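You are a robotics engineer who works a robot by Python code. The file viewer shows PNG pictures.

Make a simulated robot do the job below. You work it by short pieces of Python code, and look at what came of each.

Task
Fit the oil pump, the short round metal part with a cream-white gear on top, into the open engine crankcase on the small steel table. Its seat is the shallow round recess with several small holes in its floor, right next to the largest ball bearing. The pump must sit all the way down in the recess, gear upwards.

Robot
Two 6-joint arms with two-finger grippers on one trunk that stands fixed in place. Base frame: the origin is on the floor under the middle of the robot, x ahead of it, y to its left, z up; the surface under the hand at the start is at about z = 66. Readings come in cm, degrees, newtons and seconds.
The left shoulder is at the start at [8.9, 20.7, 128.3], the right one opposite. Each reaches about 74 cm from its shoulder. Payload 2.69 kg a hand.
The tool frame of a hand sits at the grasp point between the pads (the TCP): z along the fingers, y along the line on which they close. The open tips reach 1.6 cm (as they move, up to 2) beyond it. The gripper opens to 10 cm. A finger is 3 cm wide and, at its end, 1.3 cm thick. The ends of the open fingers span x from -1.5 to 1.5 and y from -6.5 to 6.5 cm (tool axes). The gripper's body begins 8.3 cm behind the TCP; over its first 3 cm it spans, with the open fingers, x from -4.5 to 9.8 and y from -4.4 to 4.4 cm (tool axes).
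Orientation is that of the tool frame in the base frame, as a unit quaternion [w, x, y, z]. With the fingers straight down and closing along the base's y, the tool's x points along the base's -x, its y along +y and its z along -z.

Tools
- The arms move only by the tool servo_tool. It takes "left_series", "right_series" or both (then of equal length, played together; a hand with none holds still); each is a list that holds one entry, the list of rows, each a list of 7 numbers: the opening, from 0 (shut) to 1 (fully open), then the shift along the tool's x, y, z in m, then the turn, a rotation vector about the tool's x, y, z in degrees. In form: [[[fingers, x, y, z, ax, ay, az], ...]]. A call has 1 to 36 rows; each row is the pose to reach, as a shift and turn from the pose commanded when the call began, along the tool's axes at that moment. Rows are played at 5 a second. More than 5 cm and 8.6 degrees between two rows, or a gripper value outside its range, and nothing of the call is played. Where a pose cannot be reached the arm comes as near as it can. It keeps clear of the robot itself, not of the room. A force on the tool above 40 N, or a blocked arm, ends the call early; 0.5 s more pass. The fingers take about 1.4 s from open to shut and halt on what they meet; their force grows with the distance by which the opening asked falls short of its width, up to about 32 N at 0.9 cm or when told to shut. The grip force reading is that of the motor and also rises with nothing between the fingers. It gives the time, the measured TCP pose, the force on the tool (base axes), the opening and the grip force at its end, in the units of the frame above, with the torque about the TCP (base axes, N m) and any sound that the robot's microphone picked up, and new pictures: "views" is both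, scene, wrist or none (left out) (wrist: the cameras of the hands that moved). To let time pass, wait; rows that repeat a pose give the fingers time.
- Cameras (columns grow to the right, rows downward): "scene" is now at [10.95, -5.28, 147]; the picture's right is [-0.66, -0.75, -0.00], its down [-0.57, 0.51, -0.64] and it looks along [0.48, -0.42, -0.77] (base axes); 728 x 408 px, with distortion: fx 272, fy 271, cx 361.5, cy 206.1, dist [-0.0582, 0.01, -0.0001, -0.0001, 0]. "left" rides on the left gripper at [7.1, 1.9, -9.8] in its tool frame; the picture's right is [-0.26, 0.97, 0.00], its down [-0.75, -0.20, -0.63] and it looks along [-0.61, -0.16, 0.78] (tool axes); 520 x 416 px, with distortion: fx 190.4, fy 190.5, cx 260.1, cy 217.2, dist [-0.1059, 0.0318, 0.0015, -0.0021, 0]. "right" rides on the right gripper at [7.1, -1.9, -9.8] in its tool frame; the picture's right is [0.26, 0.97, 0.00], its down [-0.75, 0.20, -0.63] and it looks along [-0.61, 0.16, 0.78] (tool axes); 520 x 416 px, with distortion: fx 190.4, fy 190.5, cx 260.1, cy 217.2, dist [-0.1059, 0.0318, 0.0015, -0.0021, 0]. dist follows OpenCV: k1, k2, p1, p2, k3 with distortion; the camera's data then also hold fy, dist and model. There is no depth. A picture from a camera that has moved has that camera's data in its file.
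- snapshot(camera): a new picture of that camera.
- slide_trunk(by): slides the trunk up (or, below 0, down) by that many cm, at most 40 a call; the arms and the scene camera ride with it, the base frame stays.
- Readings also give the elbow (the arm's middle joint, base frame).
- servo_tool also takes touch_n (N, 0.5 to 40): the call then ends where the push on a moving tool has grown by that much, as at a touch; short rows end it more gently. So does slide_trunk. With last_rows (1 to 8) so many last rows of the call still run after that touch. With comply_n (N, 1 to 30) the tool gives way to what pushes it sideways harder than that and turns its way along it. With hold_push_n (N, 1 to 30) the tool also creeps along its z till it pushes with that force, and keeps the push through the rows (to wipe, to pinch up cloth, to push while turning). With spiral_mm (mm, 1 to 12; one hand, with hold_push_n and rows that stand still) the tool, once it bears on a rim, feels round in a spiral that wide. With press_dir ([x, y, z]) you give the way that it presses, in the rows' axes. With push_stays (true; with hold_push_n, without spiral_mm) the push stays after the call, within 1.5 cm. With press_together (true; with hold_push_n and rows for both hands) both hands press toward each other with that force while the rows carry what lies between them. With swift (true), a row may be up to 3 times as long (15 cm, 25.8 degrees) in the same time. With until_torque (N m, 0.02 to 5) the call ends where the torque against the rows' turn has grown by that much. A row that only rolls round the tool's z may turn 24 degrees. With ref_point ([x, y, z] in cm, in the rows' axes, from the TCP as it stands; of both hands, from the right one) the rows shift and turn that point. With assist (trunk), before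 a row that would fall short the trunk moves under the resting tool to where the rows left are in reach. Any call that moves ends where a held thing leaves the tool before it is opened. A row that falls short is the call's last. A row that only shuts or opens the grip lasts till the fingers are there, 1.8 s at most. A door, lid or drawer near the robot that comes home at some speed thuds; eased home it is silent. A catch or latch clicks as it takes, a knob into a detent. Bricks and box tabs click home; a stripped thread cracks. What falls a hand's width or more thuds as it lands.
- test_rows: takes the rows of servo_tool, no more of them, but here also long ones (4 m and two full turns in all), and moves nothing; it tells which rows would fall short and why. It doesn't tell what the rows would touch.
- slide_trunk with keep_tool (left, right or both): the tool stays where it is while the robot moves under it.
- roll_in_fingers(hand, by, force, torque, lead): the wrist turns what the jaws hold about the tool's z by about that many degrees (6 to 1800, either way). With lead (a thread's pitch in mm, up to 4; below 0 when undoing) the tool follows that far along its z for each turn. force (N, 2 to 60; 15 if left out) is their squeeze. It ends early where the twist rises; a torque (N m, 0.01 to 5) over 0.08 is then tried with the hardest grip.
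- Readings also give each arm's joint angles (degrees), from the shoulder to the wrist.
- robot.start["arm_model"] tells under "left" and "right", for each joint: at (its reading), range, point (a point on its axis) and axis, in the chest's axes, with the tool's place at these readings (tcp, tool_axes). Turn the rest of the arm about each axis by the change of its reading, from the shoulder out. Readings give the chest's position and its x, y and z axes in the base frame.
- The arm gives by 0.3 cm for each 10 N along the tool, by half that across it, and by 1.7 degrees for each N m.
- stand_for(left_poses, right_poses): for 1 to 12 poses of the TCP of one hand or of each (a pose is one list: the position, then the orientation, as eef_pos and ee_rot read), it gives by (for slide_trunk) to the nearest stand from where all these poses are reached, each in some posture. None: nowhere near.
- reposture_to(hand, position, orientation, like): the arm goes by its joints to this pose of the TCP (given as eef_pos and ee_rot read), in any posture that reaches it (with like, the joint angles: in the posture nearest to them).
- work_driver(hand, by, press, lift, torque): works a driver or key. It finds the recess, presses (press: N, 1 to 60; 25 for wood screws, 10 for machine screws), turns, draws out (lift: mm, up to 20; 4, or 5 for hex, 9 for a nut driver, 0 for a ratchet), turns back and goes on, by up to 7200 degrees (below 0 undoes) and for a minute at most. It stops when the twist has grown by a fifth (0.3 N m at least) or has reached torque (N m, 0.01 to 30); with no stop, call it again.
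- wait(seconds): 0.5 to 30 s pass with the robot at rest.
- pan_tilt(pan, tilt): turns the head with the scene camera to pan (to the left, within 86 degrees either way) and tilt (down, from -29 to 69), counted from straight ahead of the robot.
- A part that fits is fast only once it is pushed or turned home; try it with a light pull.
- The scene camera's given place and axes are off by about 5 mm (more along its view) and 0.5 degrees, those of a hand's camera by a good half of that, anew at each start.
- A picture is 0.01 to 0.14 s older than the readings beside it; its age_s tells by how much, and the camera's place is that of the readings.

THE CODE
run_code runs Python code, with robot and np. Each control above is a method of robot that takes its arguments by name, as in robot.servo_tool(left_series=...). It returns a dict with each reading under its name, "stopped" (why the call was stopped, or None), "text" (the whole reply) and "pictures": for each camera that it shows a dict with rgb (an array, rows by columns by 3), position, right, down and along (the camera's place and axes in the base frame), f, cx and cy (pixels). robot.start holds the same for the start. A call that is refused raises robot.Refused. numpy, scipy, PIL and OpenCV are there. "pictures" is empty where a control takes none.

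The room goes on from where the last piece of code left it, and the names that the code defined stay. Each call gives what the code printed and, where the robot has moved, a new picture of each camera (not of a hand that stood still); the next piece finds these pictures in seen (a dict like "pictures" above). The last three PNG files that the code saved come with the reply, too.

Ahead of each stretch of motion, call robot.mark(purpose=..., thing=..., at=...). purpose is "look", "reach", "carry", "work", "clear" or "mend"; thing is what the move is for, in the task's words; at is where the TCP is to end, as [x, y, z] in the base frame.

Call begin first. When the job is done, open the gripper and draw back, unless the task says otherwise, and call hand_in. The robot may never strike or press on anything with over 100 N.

Request:
begin()

```text
The code runs in /workdir/runs/start0.
time_s: 0.0
left_eef_pos: [52.52, -6.21, 113.87]
left_ee_rot: [-0.003, 0.0, 1.0, -0.003]
left_wrist_force: [0.9, -0.2, 0.3]
left_ft_torque: [-0.01, 0.01, 0.03]
left_grip_width: 10.01
left_finger_force: 0.0
left_joint angles: [88.7, -5.1, 0.0, 33.1, -162.7, 114.4, -149.6]
left_elbow: [35.48, 9.57, 127.18]
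right_eef_pos: [28.74, -36.81, 107.2]
right_ee_rot: [-0.001, 0.0, 1.0, 0.0]
right_wrist_force: [1.0, 0.2, -0.4]
right_ft_torque: [0.02, 0.01, -0.02]
right_grip_width: 10.02
right_finger_force: 0.1
right_joint angles: [-10.0, 104.9, 0.0, 117.7, -81.0, 74.5, -155.2]
right_elbow: [9.07, -48.96, 133.53]
trunk travel left (down, up): [-82.4, 11.6]
chest position: [0.03, -0.06, 126.54]
chest axes: [[1.0, 0.0, -0.0002], [0.0, 1.0, 0.0002], [0.0002, -0.0002, 1.0]]
head pan, tilt: [-41.5, 50.1]
at 0 s; pictures: scene, right, left
```

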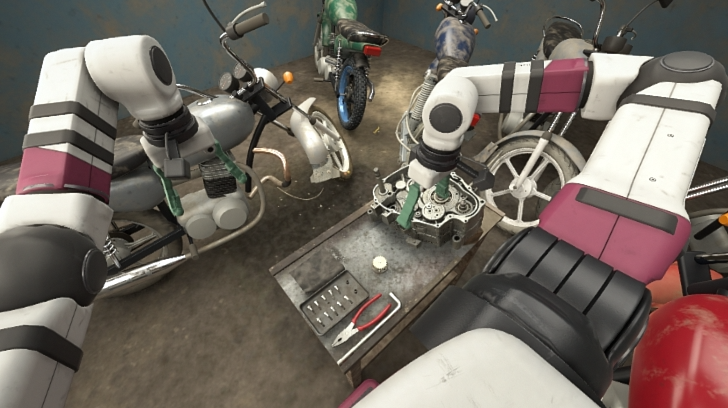

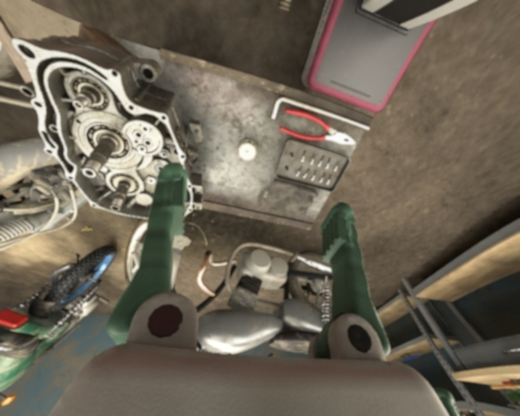

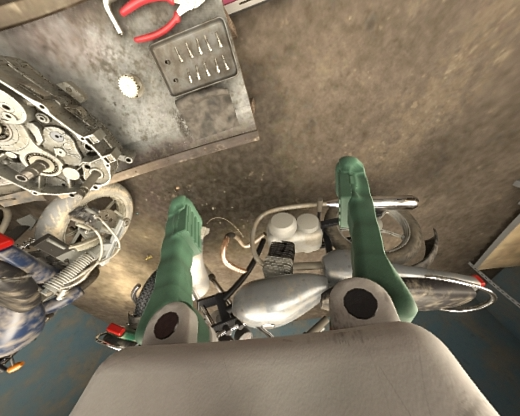

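```python
import cv2, numpy as np
from PIL import Image
from scipy.spatial.transform import Rotation as Rot
S=robot.start
print(S.keys())
for k,p in S['pictures'].items():
    print(k,{a:(b if a!='rgb' else b.shape) for a,b in p.items()})
def crop(p,box,sc,name):
    im=Image.fromarray(p['rgb']).crop(box)
    im=im.resize((im.width*sc,im.height*sc),Image.BICUBIC); im.save(name)
P=S['pictures']
crop(P['scene'],(340,150,510,290),6,'a.png')
crop(P['right'],(10,30,280,230),4,'b.png')
crop(P['left'],(0,40,170,210),6,'c.png')
print(S['arm_model'])
```

```text
dict_keys(['stopped', 'text', 'time_s', 'left_eef_pos', 'left_ee_rot', 'left_wrist_force', 'left_ft_torque', 'left_grip_width', 'left_finger_force', 'left_joint angles', 'left_elbow', 'right_eef_pos', 'right_ee_rot', 'right_wrist_force', 'right_ft_torque', 'right_grip_width', 'right_finger_force', 'right_joint angles', 'right_elbow', 'trunk travel left (down, up)', 'chest position', 'chest axes', 'head pan, tilt', 'pictures', 'arm_model'])
scene {'position': array([ 10.95,  -5.28, 147.  ]), 'right': array([-6.629e-01, -7.487e-01, -1.000e-04]), 'down': array([-0.5746,  0.5088, -0.641 ]), 'along': array([ 0.48  , -0.4249, -0.7675]), 'f': 272.0, 'cx': 361.5, 'cy': 206.1, 'fy': 271.0, 'dist': array([-0.0582,  0.01  , -0.0001, -0.0001,  0.    ]), 'model': 'radial', 'age_s': 0.032, 'rgb': (408, 728, 3)}
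right {'position': array([ 21.69, -38.85, 117.03]), 'right': array([-2.586e-01,  9.660e-01,  2.000e-04]), 'down': array([0.7498, 0.2006, 0.6305]), 'along': array([ 0.609 ,  0.1632, -0.7762]), 'f': 190.4, 'cx': 260.1, 'cy': 217.2, 'fy': 190.5, 'dist': array([-0.1059,  0.0318,  0.0015, -0.0021,  0.    ]), 'model': 'radial', 'age_s': 0.043, 'rgb': (416, 520, 3)}
left {'position': array([ 45.56,  -4.04, 123.87]), 'right': array([ 0.2571,  0.9664, -0.0056]), 'down': array([ 0.7537, -0.1969,  0.6271]), 'along': array([ 0.6049, -0.1654, -0.779 ]), 'f': 190.4, 'cx': 260.1, 'cy': 217.2, 'fy': 190.5, 'dist': array([-0.1059,  0.0318,  0.0015, -0.0021,  0.    ]), 'model': 'radial', 'age_s': 0.051, 'rgb': (416, 520, 3)}
{'left': {'at': [88.71, -5.12, 0.0, 33.14, -162.74, 114.42, -149.55], 'range': [[-66.0, 170.0], [-23.0, 147.0], [0.0, 0.0], [2.0, 144.0], [-164.0, 164.0], [-115.0, 115.0], [-172.0, 172.0]], 'point': [[6.98, 14.83, 0.0], [8.88, 20.7, 1.78], [16.86, 17.63, 0.64], [35.55, 9.64, 0.61], [42.81, 6.32, 1.31], [52.52, -5.94, 7.93], [52.5, -5.97, 2.43]], 'axis': [[0.0, -0.9554, -0.2953], [0.0224, -0.2952, 0.9552], [0.0, 0.0, 0.0], [-0.3794, -0.8865, -0.2651], [-0.7868, 0.4599, -0.4117], [0.5068, 0.8621, -0.0055], [0.0045, 0.0038, 1.0]], 'slides': [False, False, False, False, False, False, False], 'tcp': [52.43, -6.02, -12.57], 'tool_axes': [[-1.0, 0.0001, 0.0045], [0.0, 1.0, -0.0038], [-0.0045, -0.0038, -1.0]]}, 'right': {'at': [-10.03, 104.93, 0.0, 117.72, -81.0, 74.5, -155.23], 'range': [[-66.0, 170.0], [-23.0, 147.0], [0.0, 0.0], [2.0, 144.0], [-164.0, 164.0], [-115.0, 115.0], [-172.0, 172.0]], 'point': [[6.98, -14.77, 0.01], [6.65, -21.19, 0.04], [6.59, -29.53, 2.27], [9.16, -49.12, 7.01], [17.0, -48.5, 5.42], [28.61, -36.87, 1.13], [28.61, -36.87, -4.37]], 'axis': [[0.0,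 -0.9553, 0.2957], [-0.9847, 0.0515, 0.1663], [0.0, 0.0, 0.0], [0.1739, 0.2533, 0.9516], [0.8749, 0.4037, -0.2674], [-0.4192, 0.9079, -0.0007], [0.0002, -0.0007, -1.0]], 'slides': [False, False, False, False, False, False, False], 'tcp': [28.62, -36.89, -19.37], 'tool_axes': [[-1.0, -0.0003, -0.0002], [-0.0003, 1.0, -0.0007], [0.0002, -0.0007, -1.0]]}}
at 0 s; pictures: a.png, b.png, c.png
```

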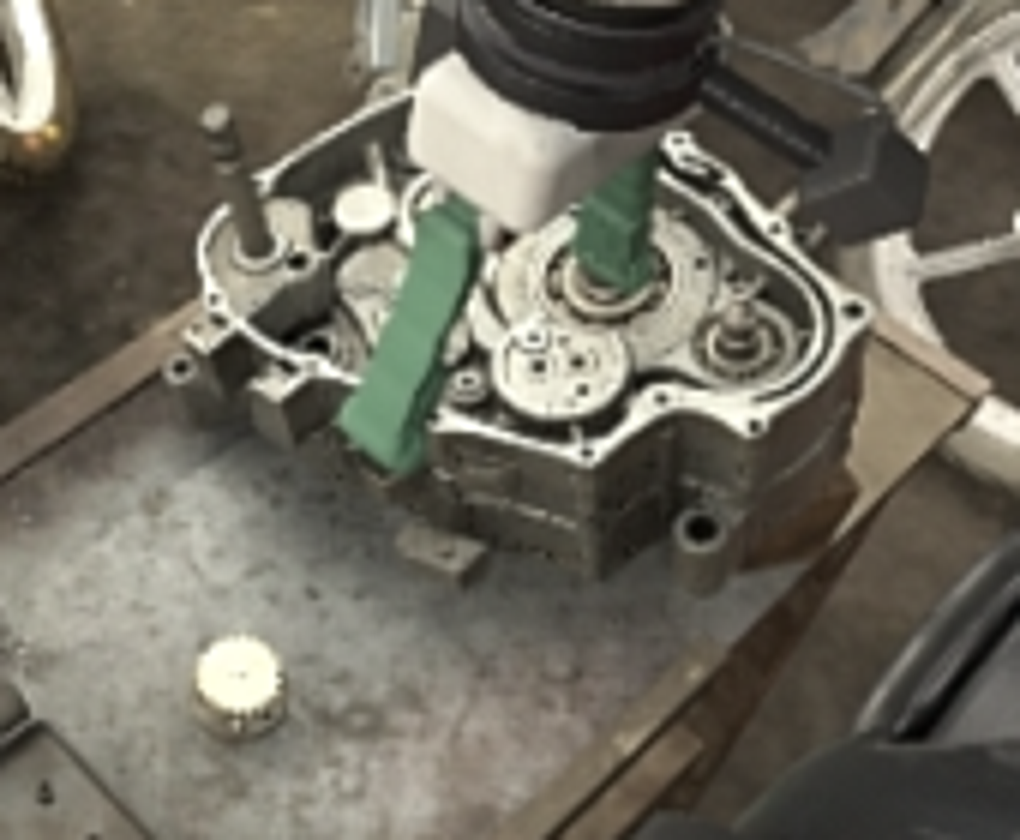

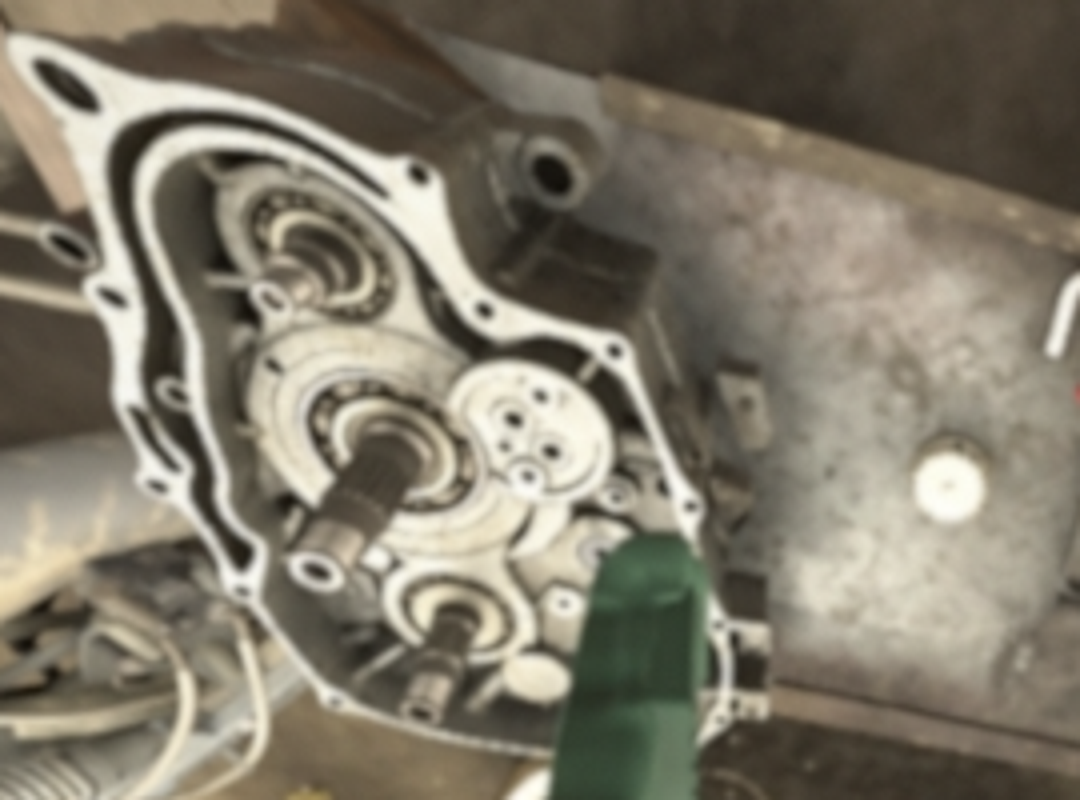

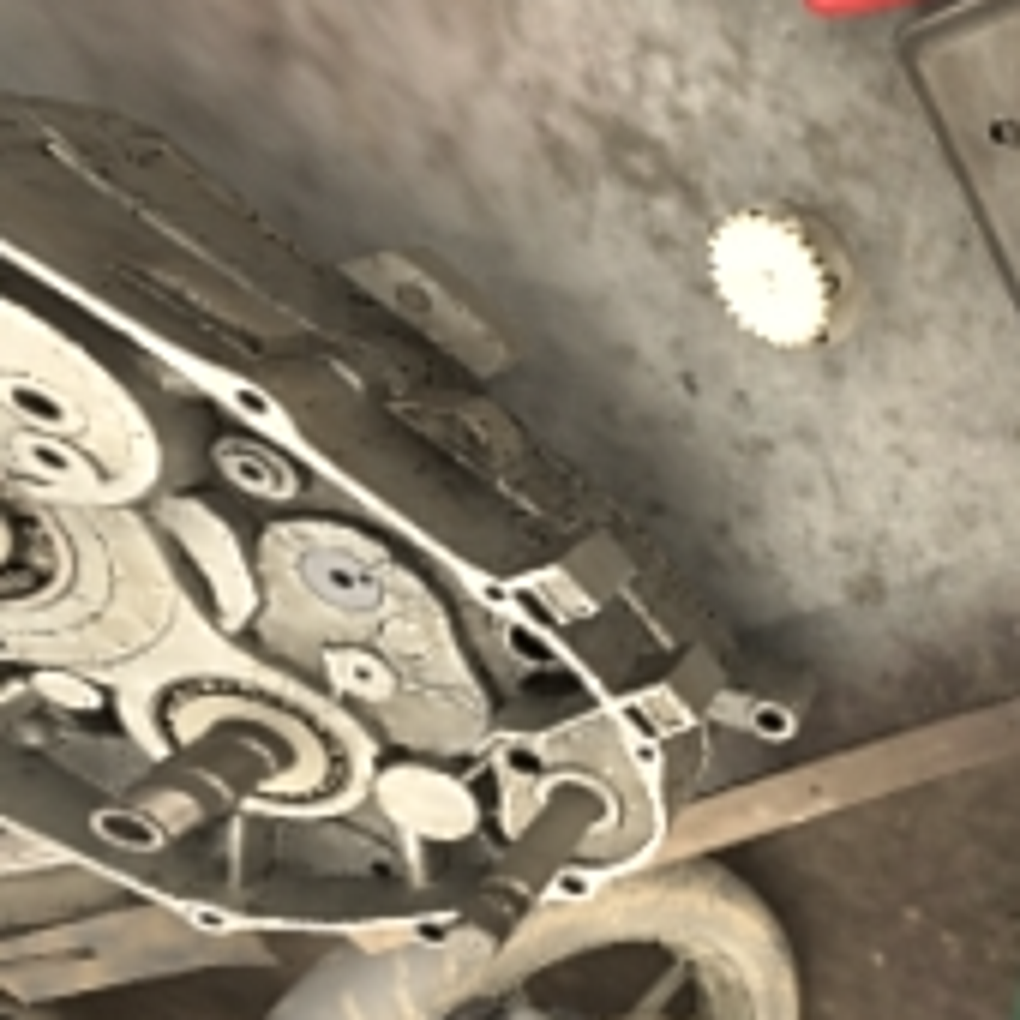

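```python
def KD(p):
    return np.array([[p['f'],0,p['cx']],[0,p['fy'],p['cy']],[0,0,1.]]),np.array(p['dist'],float)
def Rc(p): 
    M=np.array([p['right'],p['down'],p['along']],float); U,_,V=np.linalg.svd(M); return U@V
def ray(p,uv):
    K,D=KD(p)
    n=cv2.undistortPointsIter(np.array([[uv]],float),K,D,None,None,(cv2.TERM_CRITERIA_COUNT|cv2.TERM_CRITERIA_EPS,100,1e-10))[0,0]
    d=Rc(p).T@np.array([n[0],n[1],1]); return np.array(p['position'],float),d/np.linalg.norm(d)
def proj(p,X):
    K,D=KD(p); X=np.atleast_2d(np.array(X,float))
    c=(X-p['position'])@Rc(p).T
    return cv2.projectPoints(c,np.zeros(3),np.zeros(3),K,D)[0][:,0]
def tri(obs):
    A=np.zeros((3,3));b=np.zeros(3)
    for p,uv in obs:
        o,d=ray(p,uv);M=np.eye(3)-np.outer(d,d);A+=M;b+=M@o
    X=np.linalg.solve(A,b)
    return X.round(2),[ (proj(p,X)[0]-uv).round(1) for p,uv in obs]
def onz(p,uv,z):
    o,d=ray(p,uv); return o+d*(z-o[2])/d[2]
a=lambda x,y:(P['scene'],np.array([340+x/6-.5,150+y/6-.5]))
b=lambda x,y:(P['right'],np.array([10+x/4-.5,30+y/4-.5]))
c=lambda x,y:(P['left'],np.array([0+x/6-.5,40+y/6-.5]))
print('pump',tri([a(238,673),b(949,486),c(770,279)]))
print('hole1',tri([a(540,367),b(552,451),c(36,403)]))
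print('hole2',tri([a(534,338),b(527,476),c(50,458)]))
print('hole3',tri([a(577,361),b(513,418)]))
print('hole4',tri([a(582,390),b(540,396)]))
print('boss',tri([a(466,385),b(617,495),c(256,469)]))
print('rim1',tri([a(587,453),b(615,351)]))
print('rim2',tri([a(661,399),b(485,311)]))
print('rim3',tri([a(755,427),b(419,174)]))
print('rim4',tri([b(691,506),c(252,401)]))
print('shaft2 top',tri([b(423,713),c(128,828)]))
crop(P['scene'],(410,190,460,230),20,'a.png')
crop(P['right'],(110,105,175,170),16,'b.png')
crop(P['scene'],(364,248,396,280),28,'c.png')
```

```text
pump (array([ 38.97, -37.51,  68.33]), [array([-0.4, -0.2]), array([ 1. , -1.4]), array([-0.4,  1.3])])
hole1 (array([ 37.07, -56.59,  81.05]), [array([-0.7, -0.9]), array([ 1.1, -2.4]), array([-0.5,  0.8])])
hole2 (array([ 38.4 , -57.63,  81.45]), [array([-0.6, -1. ]), array([ 1.4, -2.5]), array([-0.5,  0.8])])
hole3 (array([ 36.09, -58.52,  80.91]), [array([-0.6, -0.9]), array([ 0.5, -1.8])])
hole4 (array([ 34.76, -57.22,  80.82]), [array([-0.8, -1. ]), array([ 0.4, -2.1])])
boss (array([ 39.8 , -54.51,  78.62]), [array([-0.5, -0.7]), array([ 1.2, -2. ]), array([-0.4,  0.9])])
rim1 (array([ 31.68, -53.32,  81.9 ]), [array([-0.9, -0.9]), array([ 0.1, -2.2])])
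rim2 (array([ 31.26, -58.78,  81.97]), [array([-0.9, -0.8]), array([-0.2, -2.3])])
rim3 (array([ 26.93, -60.87,  81.82]), [array([-0.9, -0.3]), array([-1.1, -2.2])])
rim4 (array([ 38.58, -49.9 ,  81.02]), [array([ 1.2, -1.1]), array([-0.4,  1.5])])
shaft2 top (array([ 48.89, -60.58,  88.23]), [array([ 1.4, -1.2]), array([-1.1,  1.3])])
at 0 s; pictures: a.png, b.png, c.png
```

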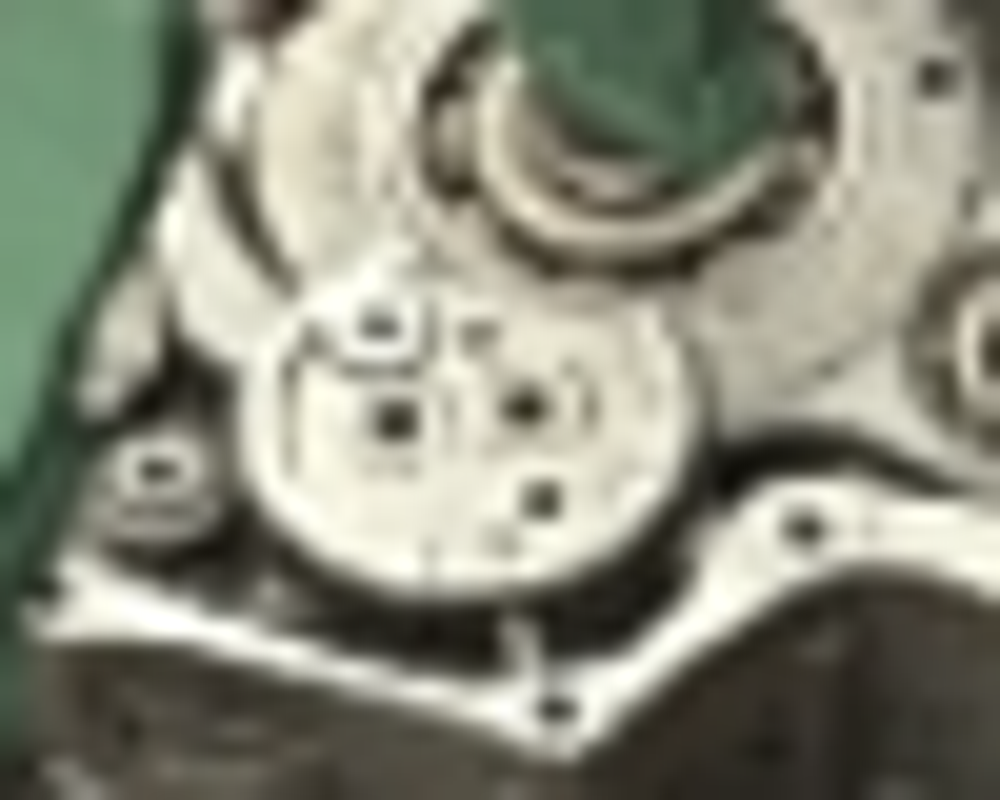

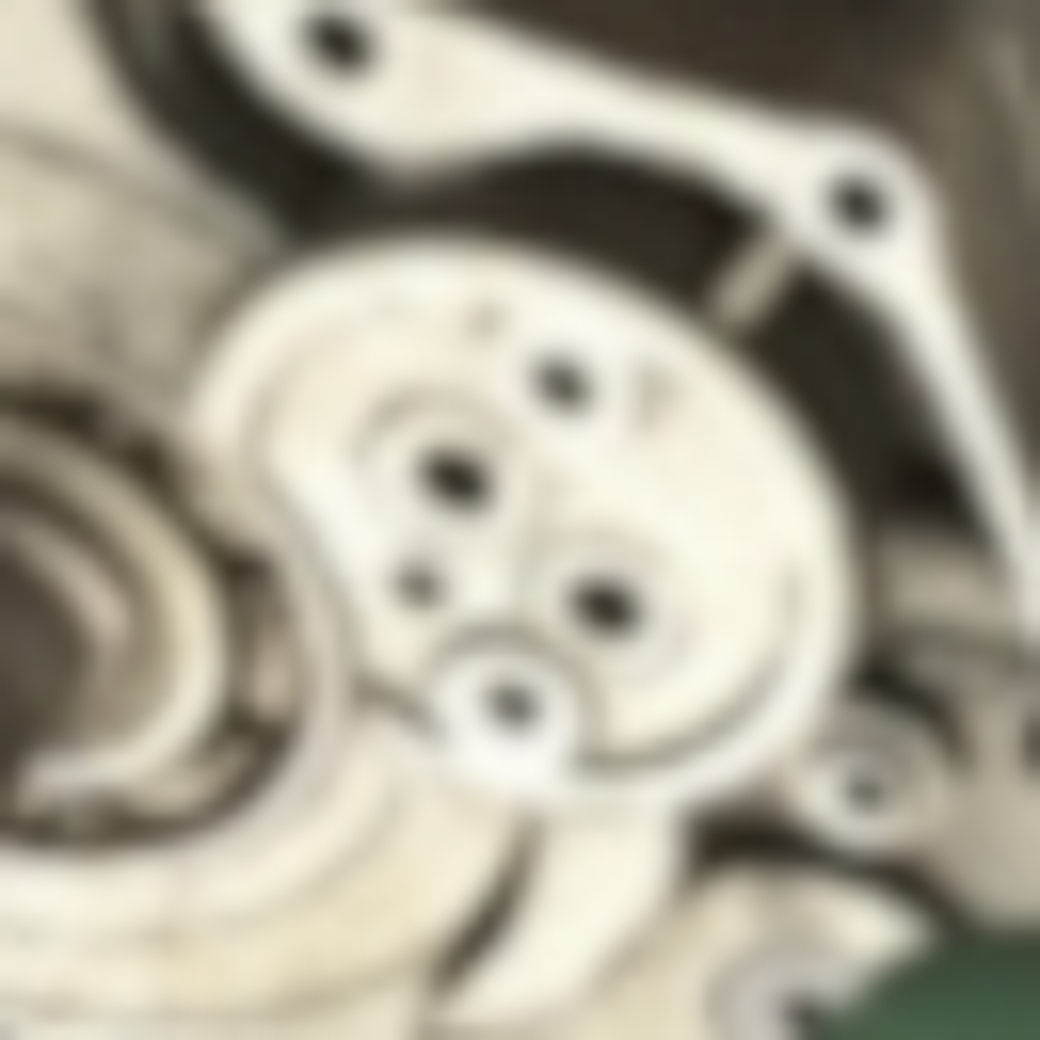

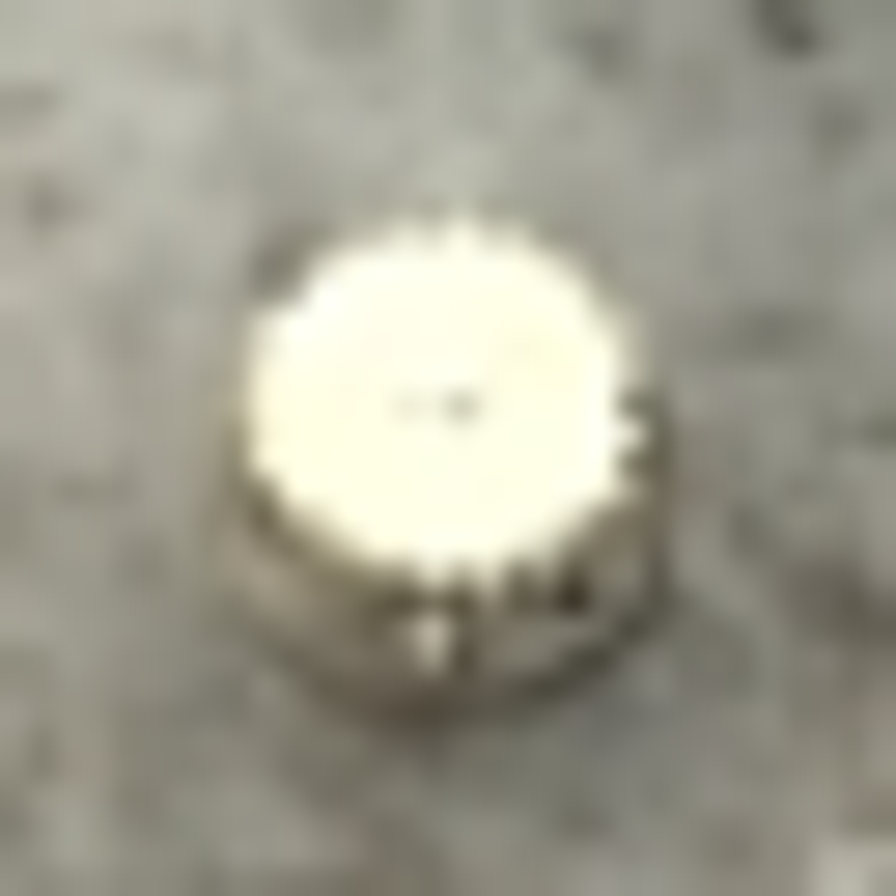

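```python
def ortho(p,z,cx,cy,half,n=900,grid=1,gam=1.0):
    # up = +x, left = +y
    g=(np.arange(n)+.5)/n*2*half-half
    Xg,Yg=np.meshgrid(cx-g,cy-g,indexing='ij')
    pts=np.stack([Xg.ravel(),Yg.ravel(),np.full(n*n,z)],1)
    c=(pts-p['position'])@Rc(p).T
    x=c[:,0]/c[:,2];y=c[:,1]/c[:,2];r2=x*x+y*y;k1,k2,p1,p2,k3=p['dist']
    k=1+k1*r2+k2*r2**2
    u=(x*k+2*p1*x*y+p2*(r2+2*x*x))*p['f']+p['cx'];v=(y*k+p1*(r2+2*y*y)+2*p2*x*y)*p['fy']+p['cy']
    im=cv2.remap(np.ascontiguousarray(p['rgb']).astype(np.float32),u.reshape(n,n).astype(np.float32),v.reshape(n,n).astype(np.float32),cv2.INTER_CUBIC)
    im=(255*(np.clip(im,0,255)/255)**gam).astype(np.uint8)
    if grid:
        for X in np.arange(np.ceil((cx-half)/grid)*grid,cx+half,grid):
            r=int((cx+half-X)/(2*half)*n); cv2.putText(im,'%g'%X,(2,r+4),0,.45,(255,0,0),1)
            for Y in np.arange(np.ceil((cy-half)/grid)*grid,cy+half,grid):
                q=int((cy+half-Y)/(2*half)*n); cv2.circle(im,(q,r),1,(0,120,255),-1)
        for Y in np.arange(np.ceil((cy-half)/grid)*grid,cy+half,grid):
            q=int((cy+half-Y)/(2*half)*n); cv2.putText(im,'%g'%Y,(q-16,12),0,.45,(255,0,0),1)
    return im
def save(im,n): Image.fromarray(im).save(n)
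def avg(cam,n=8):
    ps=[robot.snapshot(camera=cam)['pictures'][cam] for _ in range(n)]
    p=dict(ps[-1]); p['rgbf']=np.mean([q['rgb'].astype(float) for q in ps],0); p['rgb']=p['rgbf'].round().astype(np.uint8); return p
save(ortho(P['right'],81.3,38,-58,16,grid=2,gam=1.5),'a.png')
save(np.hstack([ortho(P[k],81.3,36.5,-57,6,n=600,gam=3) for k in ('scene','right','left')]),'b.png')
save(np.hstack([ortho(P[k],68.4,39,-37.5,5,n=600,gam=1) for k in ('scene','right','left')]),'c.png')
print(onz(P['right'],b(315,571)[1],90),onz(P['right'],b(315,571)[1],92),onz(P['right'],b(392,445)[1],81))
```

```text
[ 40.94888852 -62.61754439  90.        ] [ 39.52388752 -60.85893955  92.        ] [ 39.10003173 -64.69938343  81.        ]
at 0 s; pictures: a.png, b.png, c.png
```

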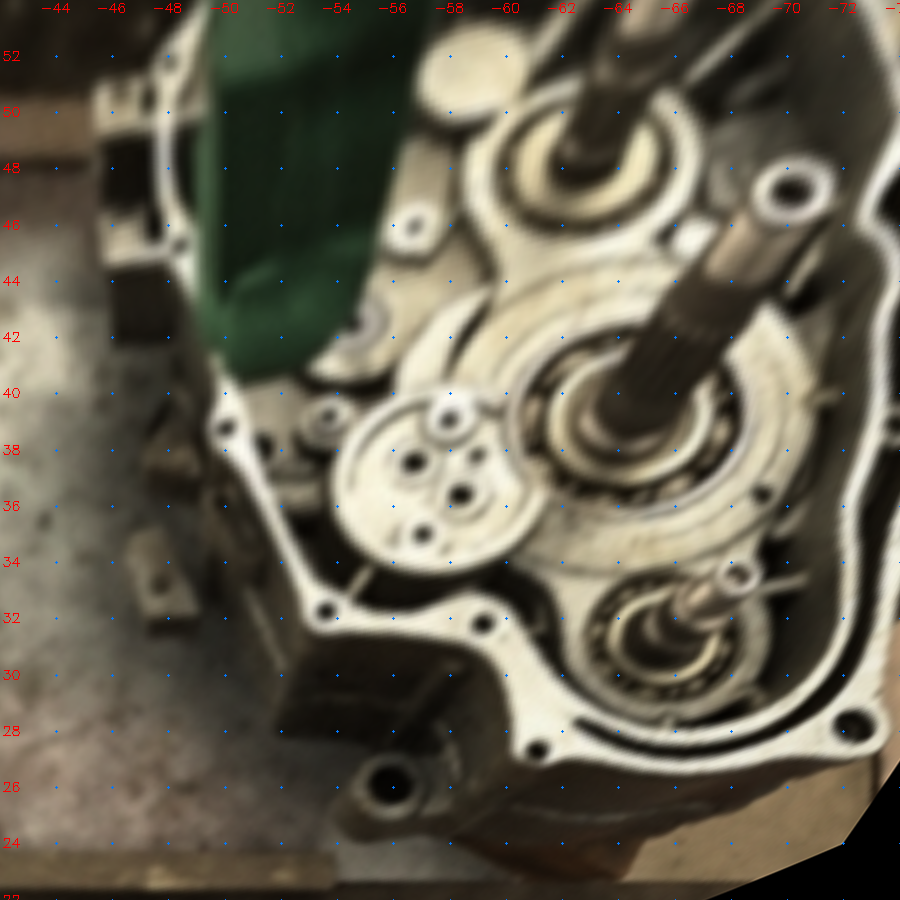

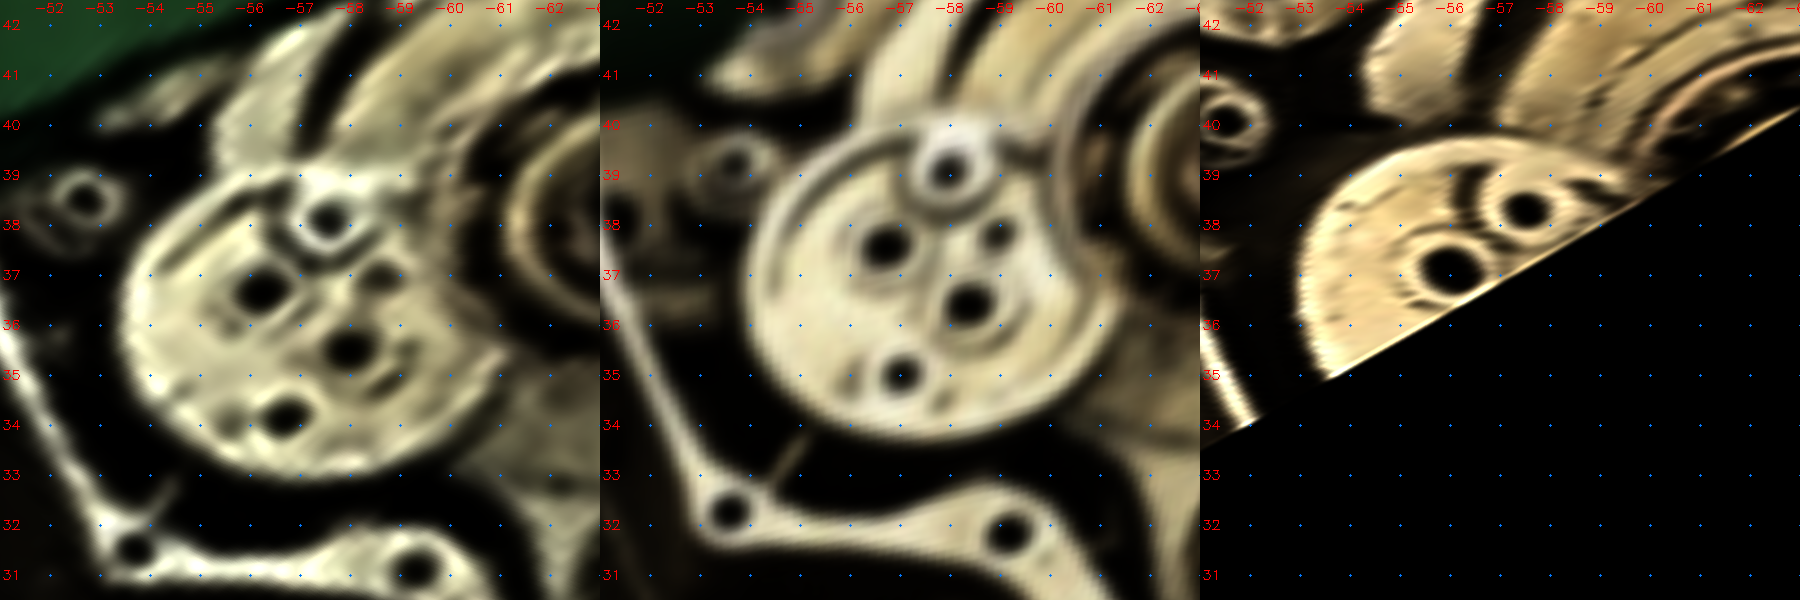

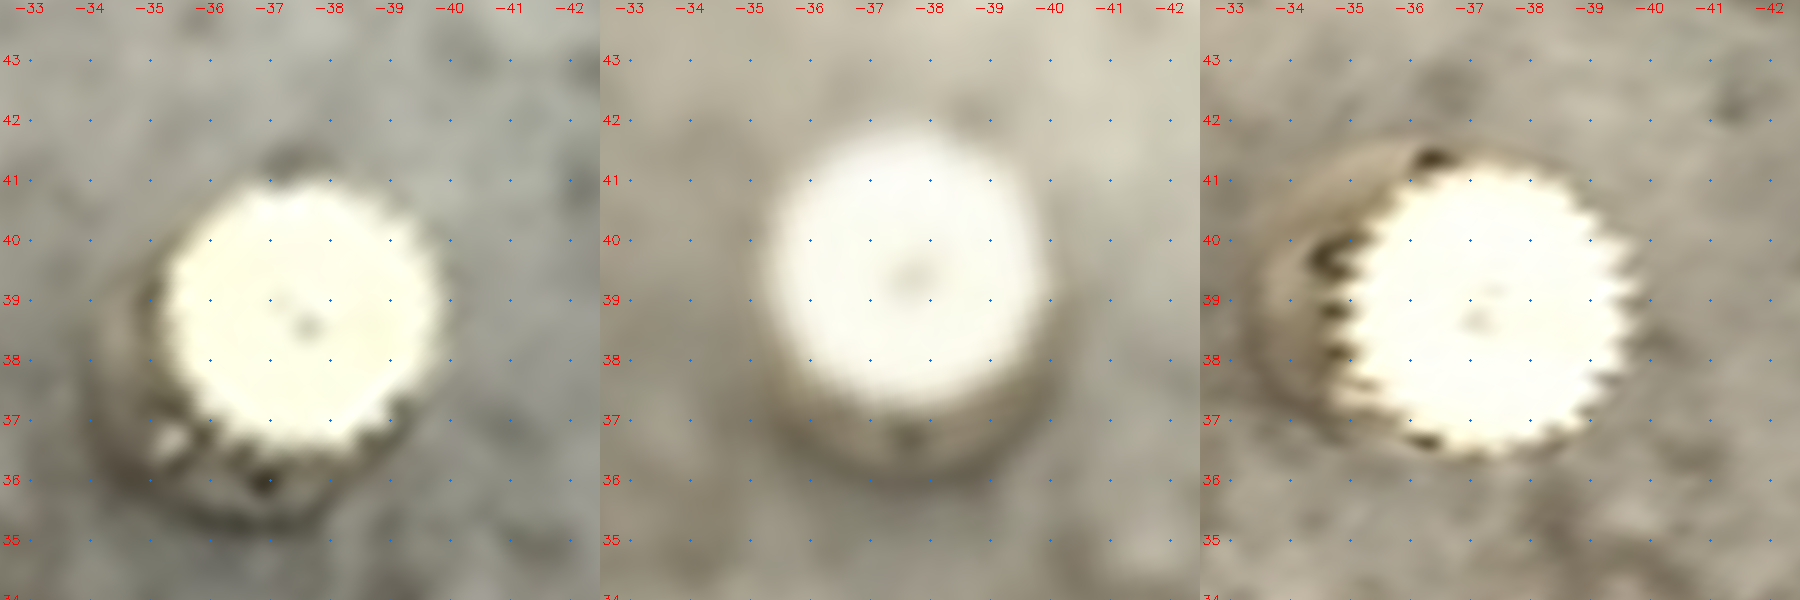

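```python
def Rdown(yaw):
    return Rot.from_euler('z',yaw,degrees=True)*Rot.from_quat([0,1,0,0])
def wxyz(R):
    q=R.as_quat(); return [float(q[3]),float(q[0]),float(q[1]),float(q[2])]
def fromq(q): return Rot.from_quat([q[1],q[2],q[3],q[0]])
for yaw in (0,-45,-60,-75):
    q=wxyz(Rdown(yaw))
    r=robot.stand_for(right_poses=[[39,-37.5,80]+q,[39,-37.5,67]+q,[39,-40,92]+q,[36.8,-57.5,92]+q,[36.8,-57.5,82]+q])
    print(yaw,r['text'])
R0={k:avg(k) for k in ('scene','right','left')}
crop(R0['left'],(108,66,150,106),24,'a.png')
crop(R0['scene'],(364,248,396,280),28,'b.png')
crop(R0['scene'],(250,130,530,400),4,'c.png')
```

```text
0 by: -20.0
-45 by: -10.0
-60 by: -20.0
-75 by: -20.0
at 0 s; pictures: scene, a.png, b.png, c.png
```

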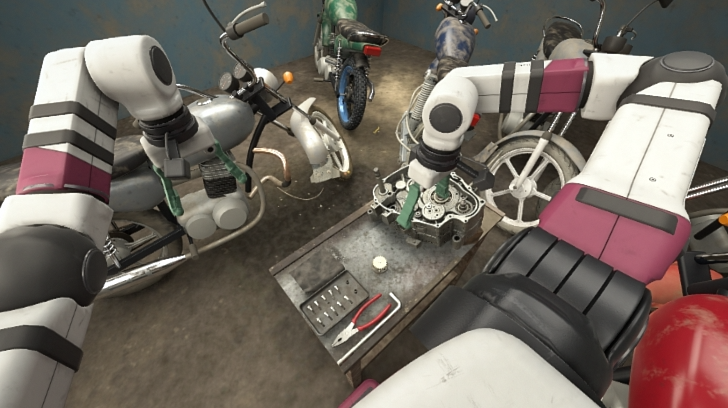

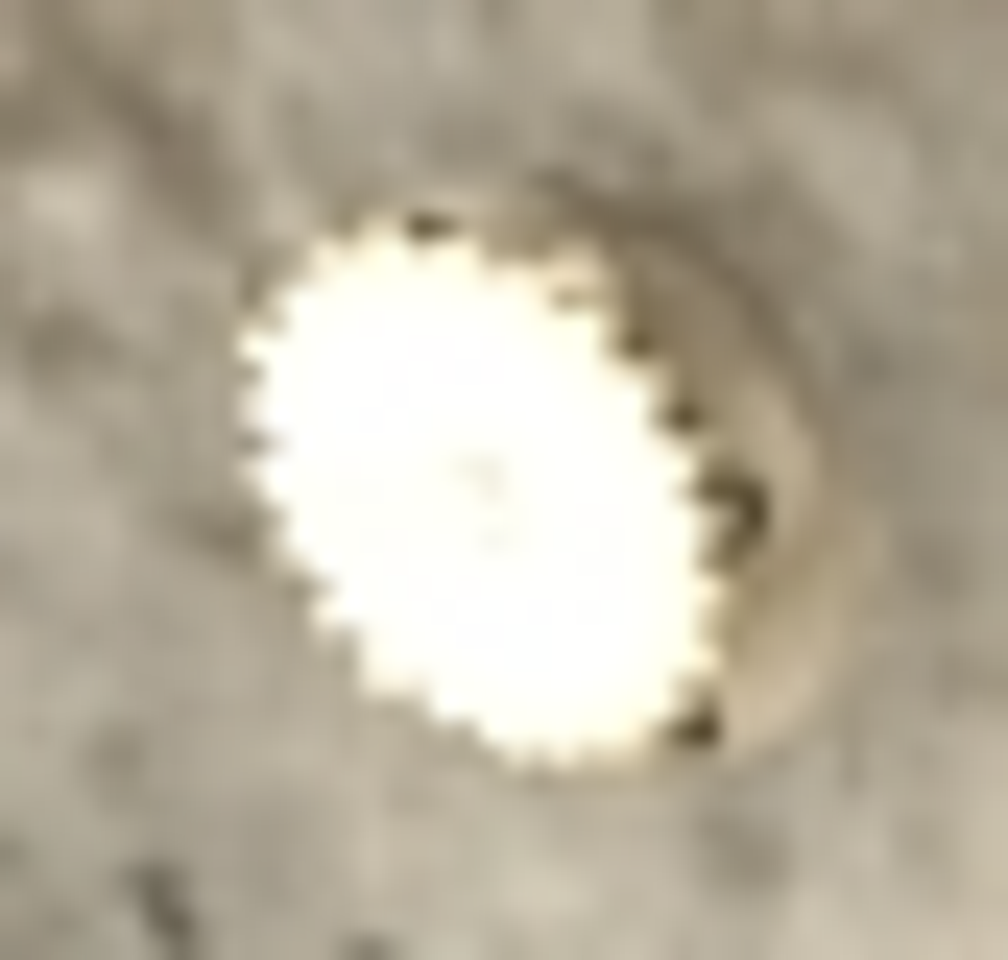

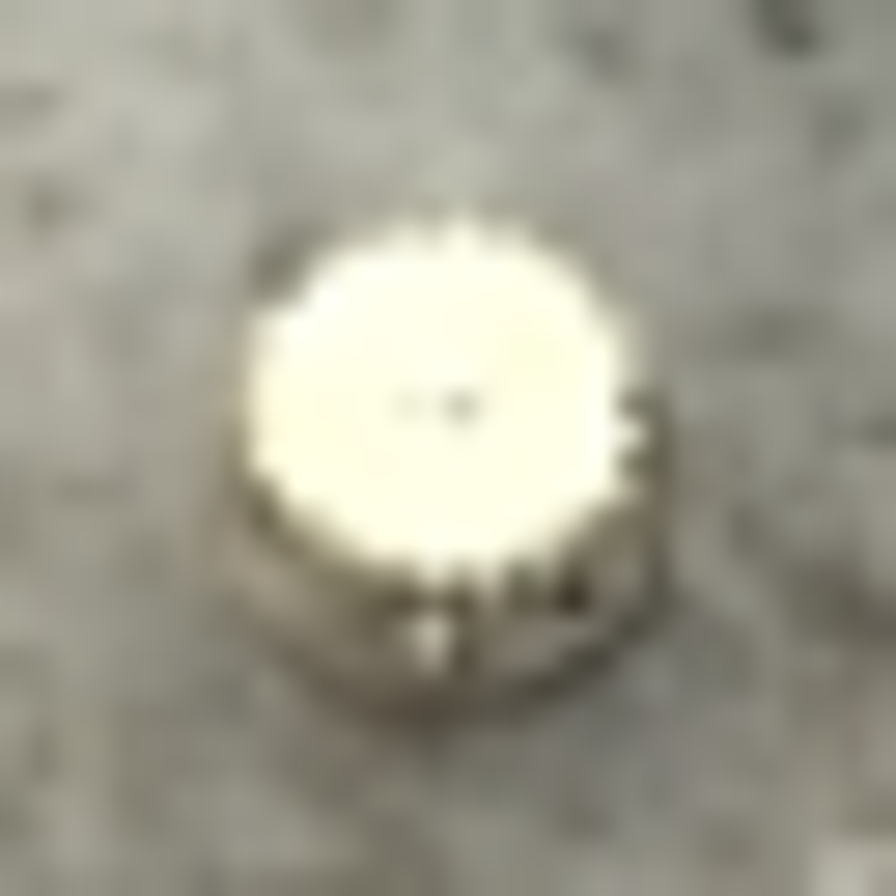

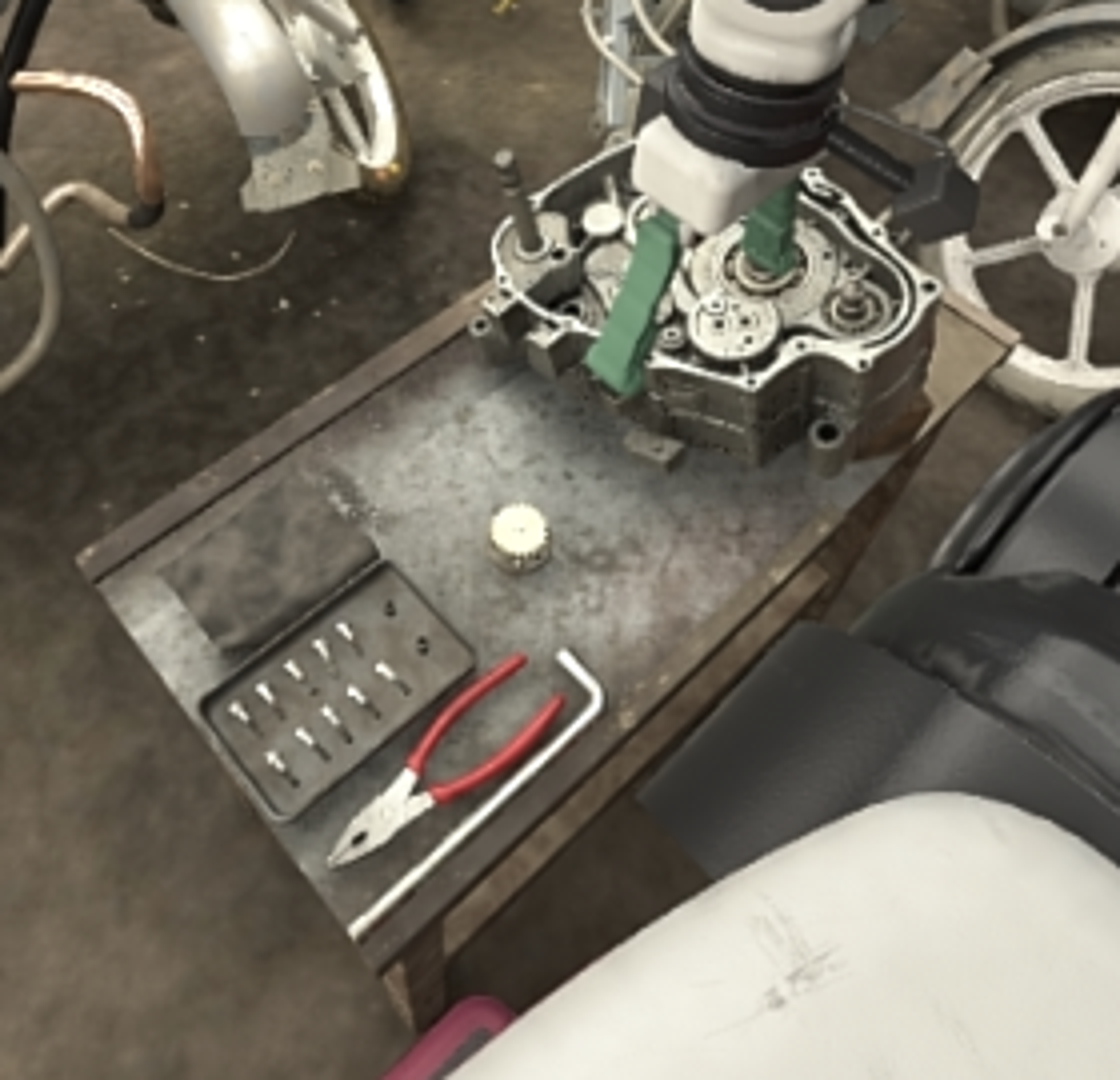

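```python
robot.mark(purpose='reach',thing='oil pump',at=[39,-37.5,68.5])
r=robot.slide_trunk(by=-20); print(r['text'])
R1={k:avg(k) for k in ('scene','right','left')}; r1=r
save(np.hstack([ortho(R1[k],81.3,36.5,-57,6,n=800,gam=3) for k in ('scene','right')]),'b.png')
save(np.hstack([ortho(R1[k],68.4,39,-37.5,5,n=800,gam=1) for k in ('scene','right')]),'c.png')
```

```text
time_s: 3.0
left_eef_pos: [52.4, -6.07, 94.05]
left_ee_rot: [-0.003, 0.0, 1.0, -0.003]
left_wrist_force: [-0.2, 0.2, -0.3]
left_ft_torque: [0.05, -0.02, -0.02]
left_grip_width: 10.01
left_finger_force: 0.2
left_joint angles: [88.7, -5.1, 0.0, 33.4, -162.7, 114.6, -149.5]
left_elbow: [35.56, 9.55, 107.23]
right_eef_pos: [28.67, -36.8, 87.26]
right_ee_rot: [-0.001, 0.0, 1.0, 0.0]
right_wrist_force: [-0.7, 0.3, -0.5]
right_ft_torque: [-0.03, 0.0, 0.01]
right_grip_width: 10.02
right_finger_force: 0.0
right_joint angles: [-9.9, 105.0, 0.0, 117.8, -80.9, 74.6, -155.1]
right_elbow: [9.27, -49.14, 113.62]
trunk travel left (down, up): [-62.4, 31.6]
chest position: [0.0, -0.06, 106.55]
chest axes: [[1.0, 0.0, 0.0001], [0.0, 1.0, 0.0003], [-0.0001, -0.0003, 1.0]]
head pan, tilt: [-41.5, 50.1]
at 3 s; pictures: scene, right, left, b.png, c.png
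```

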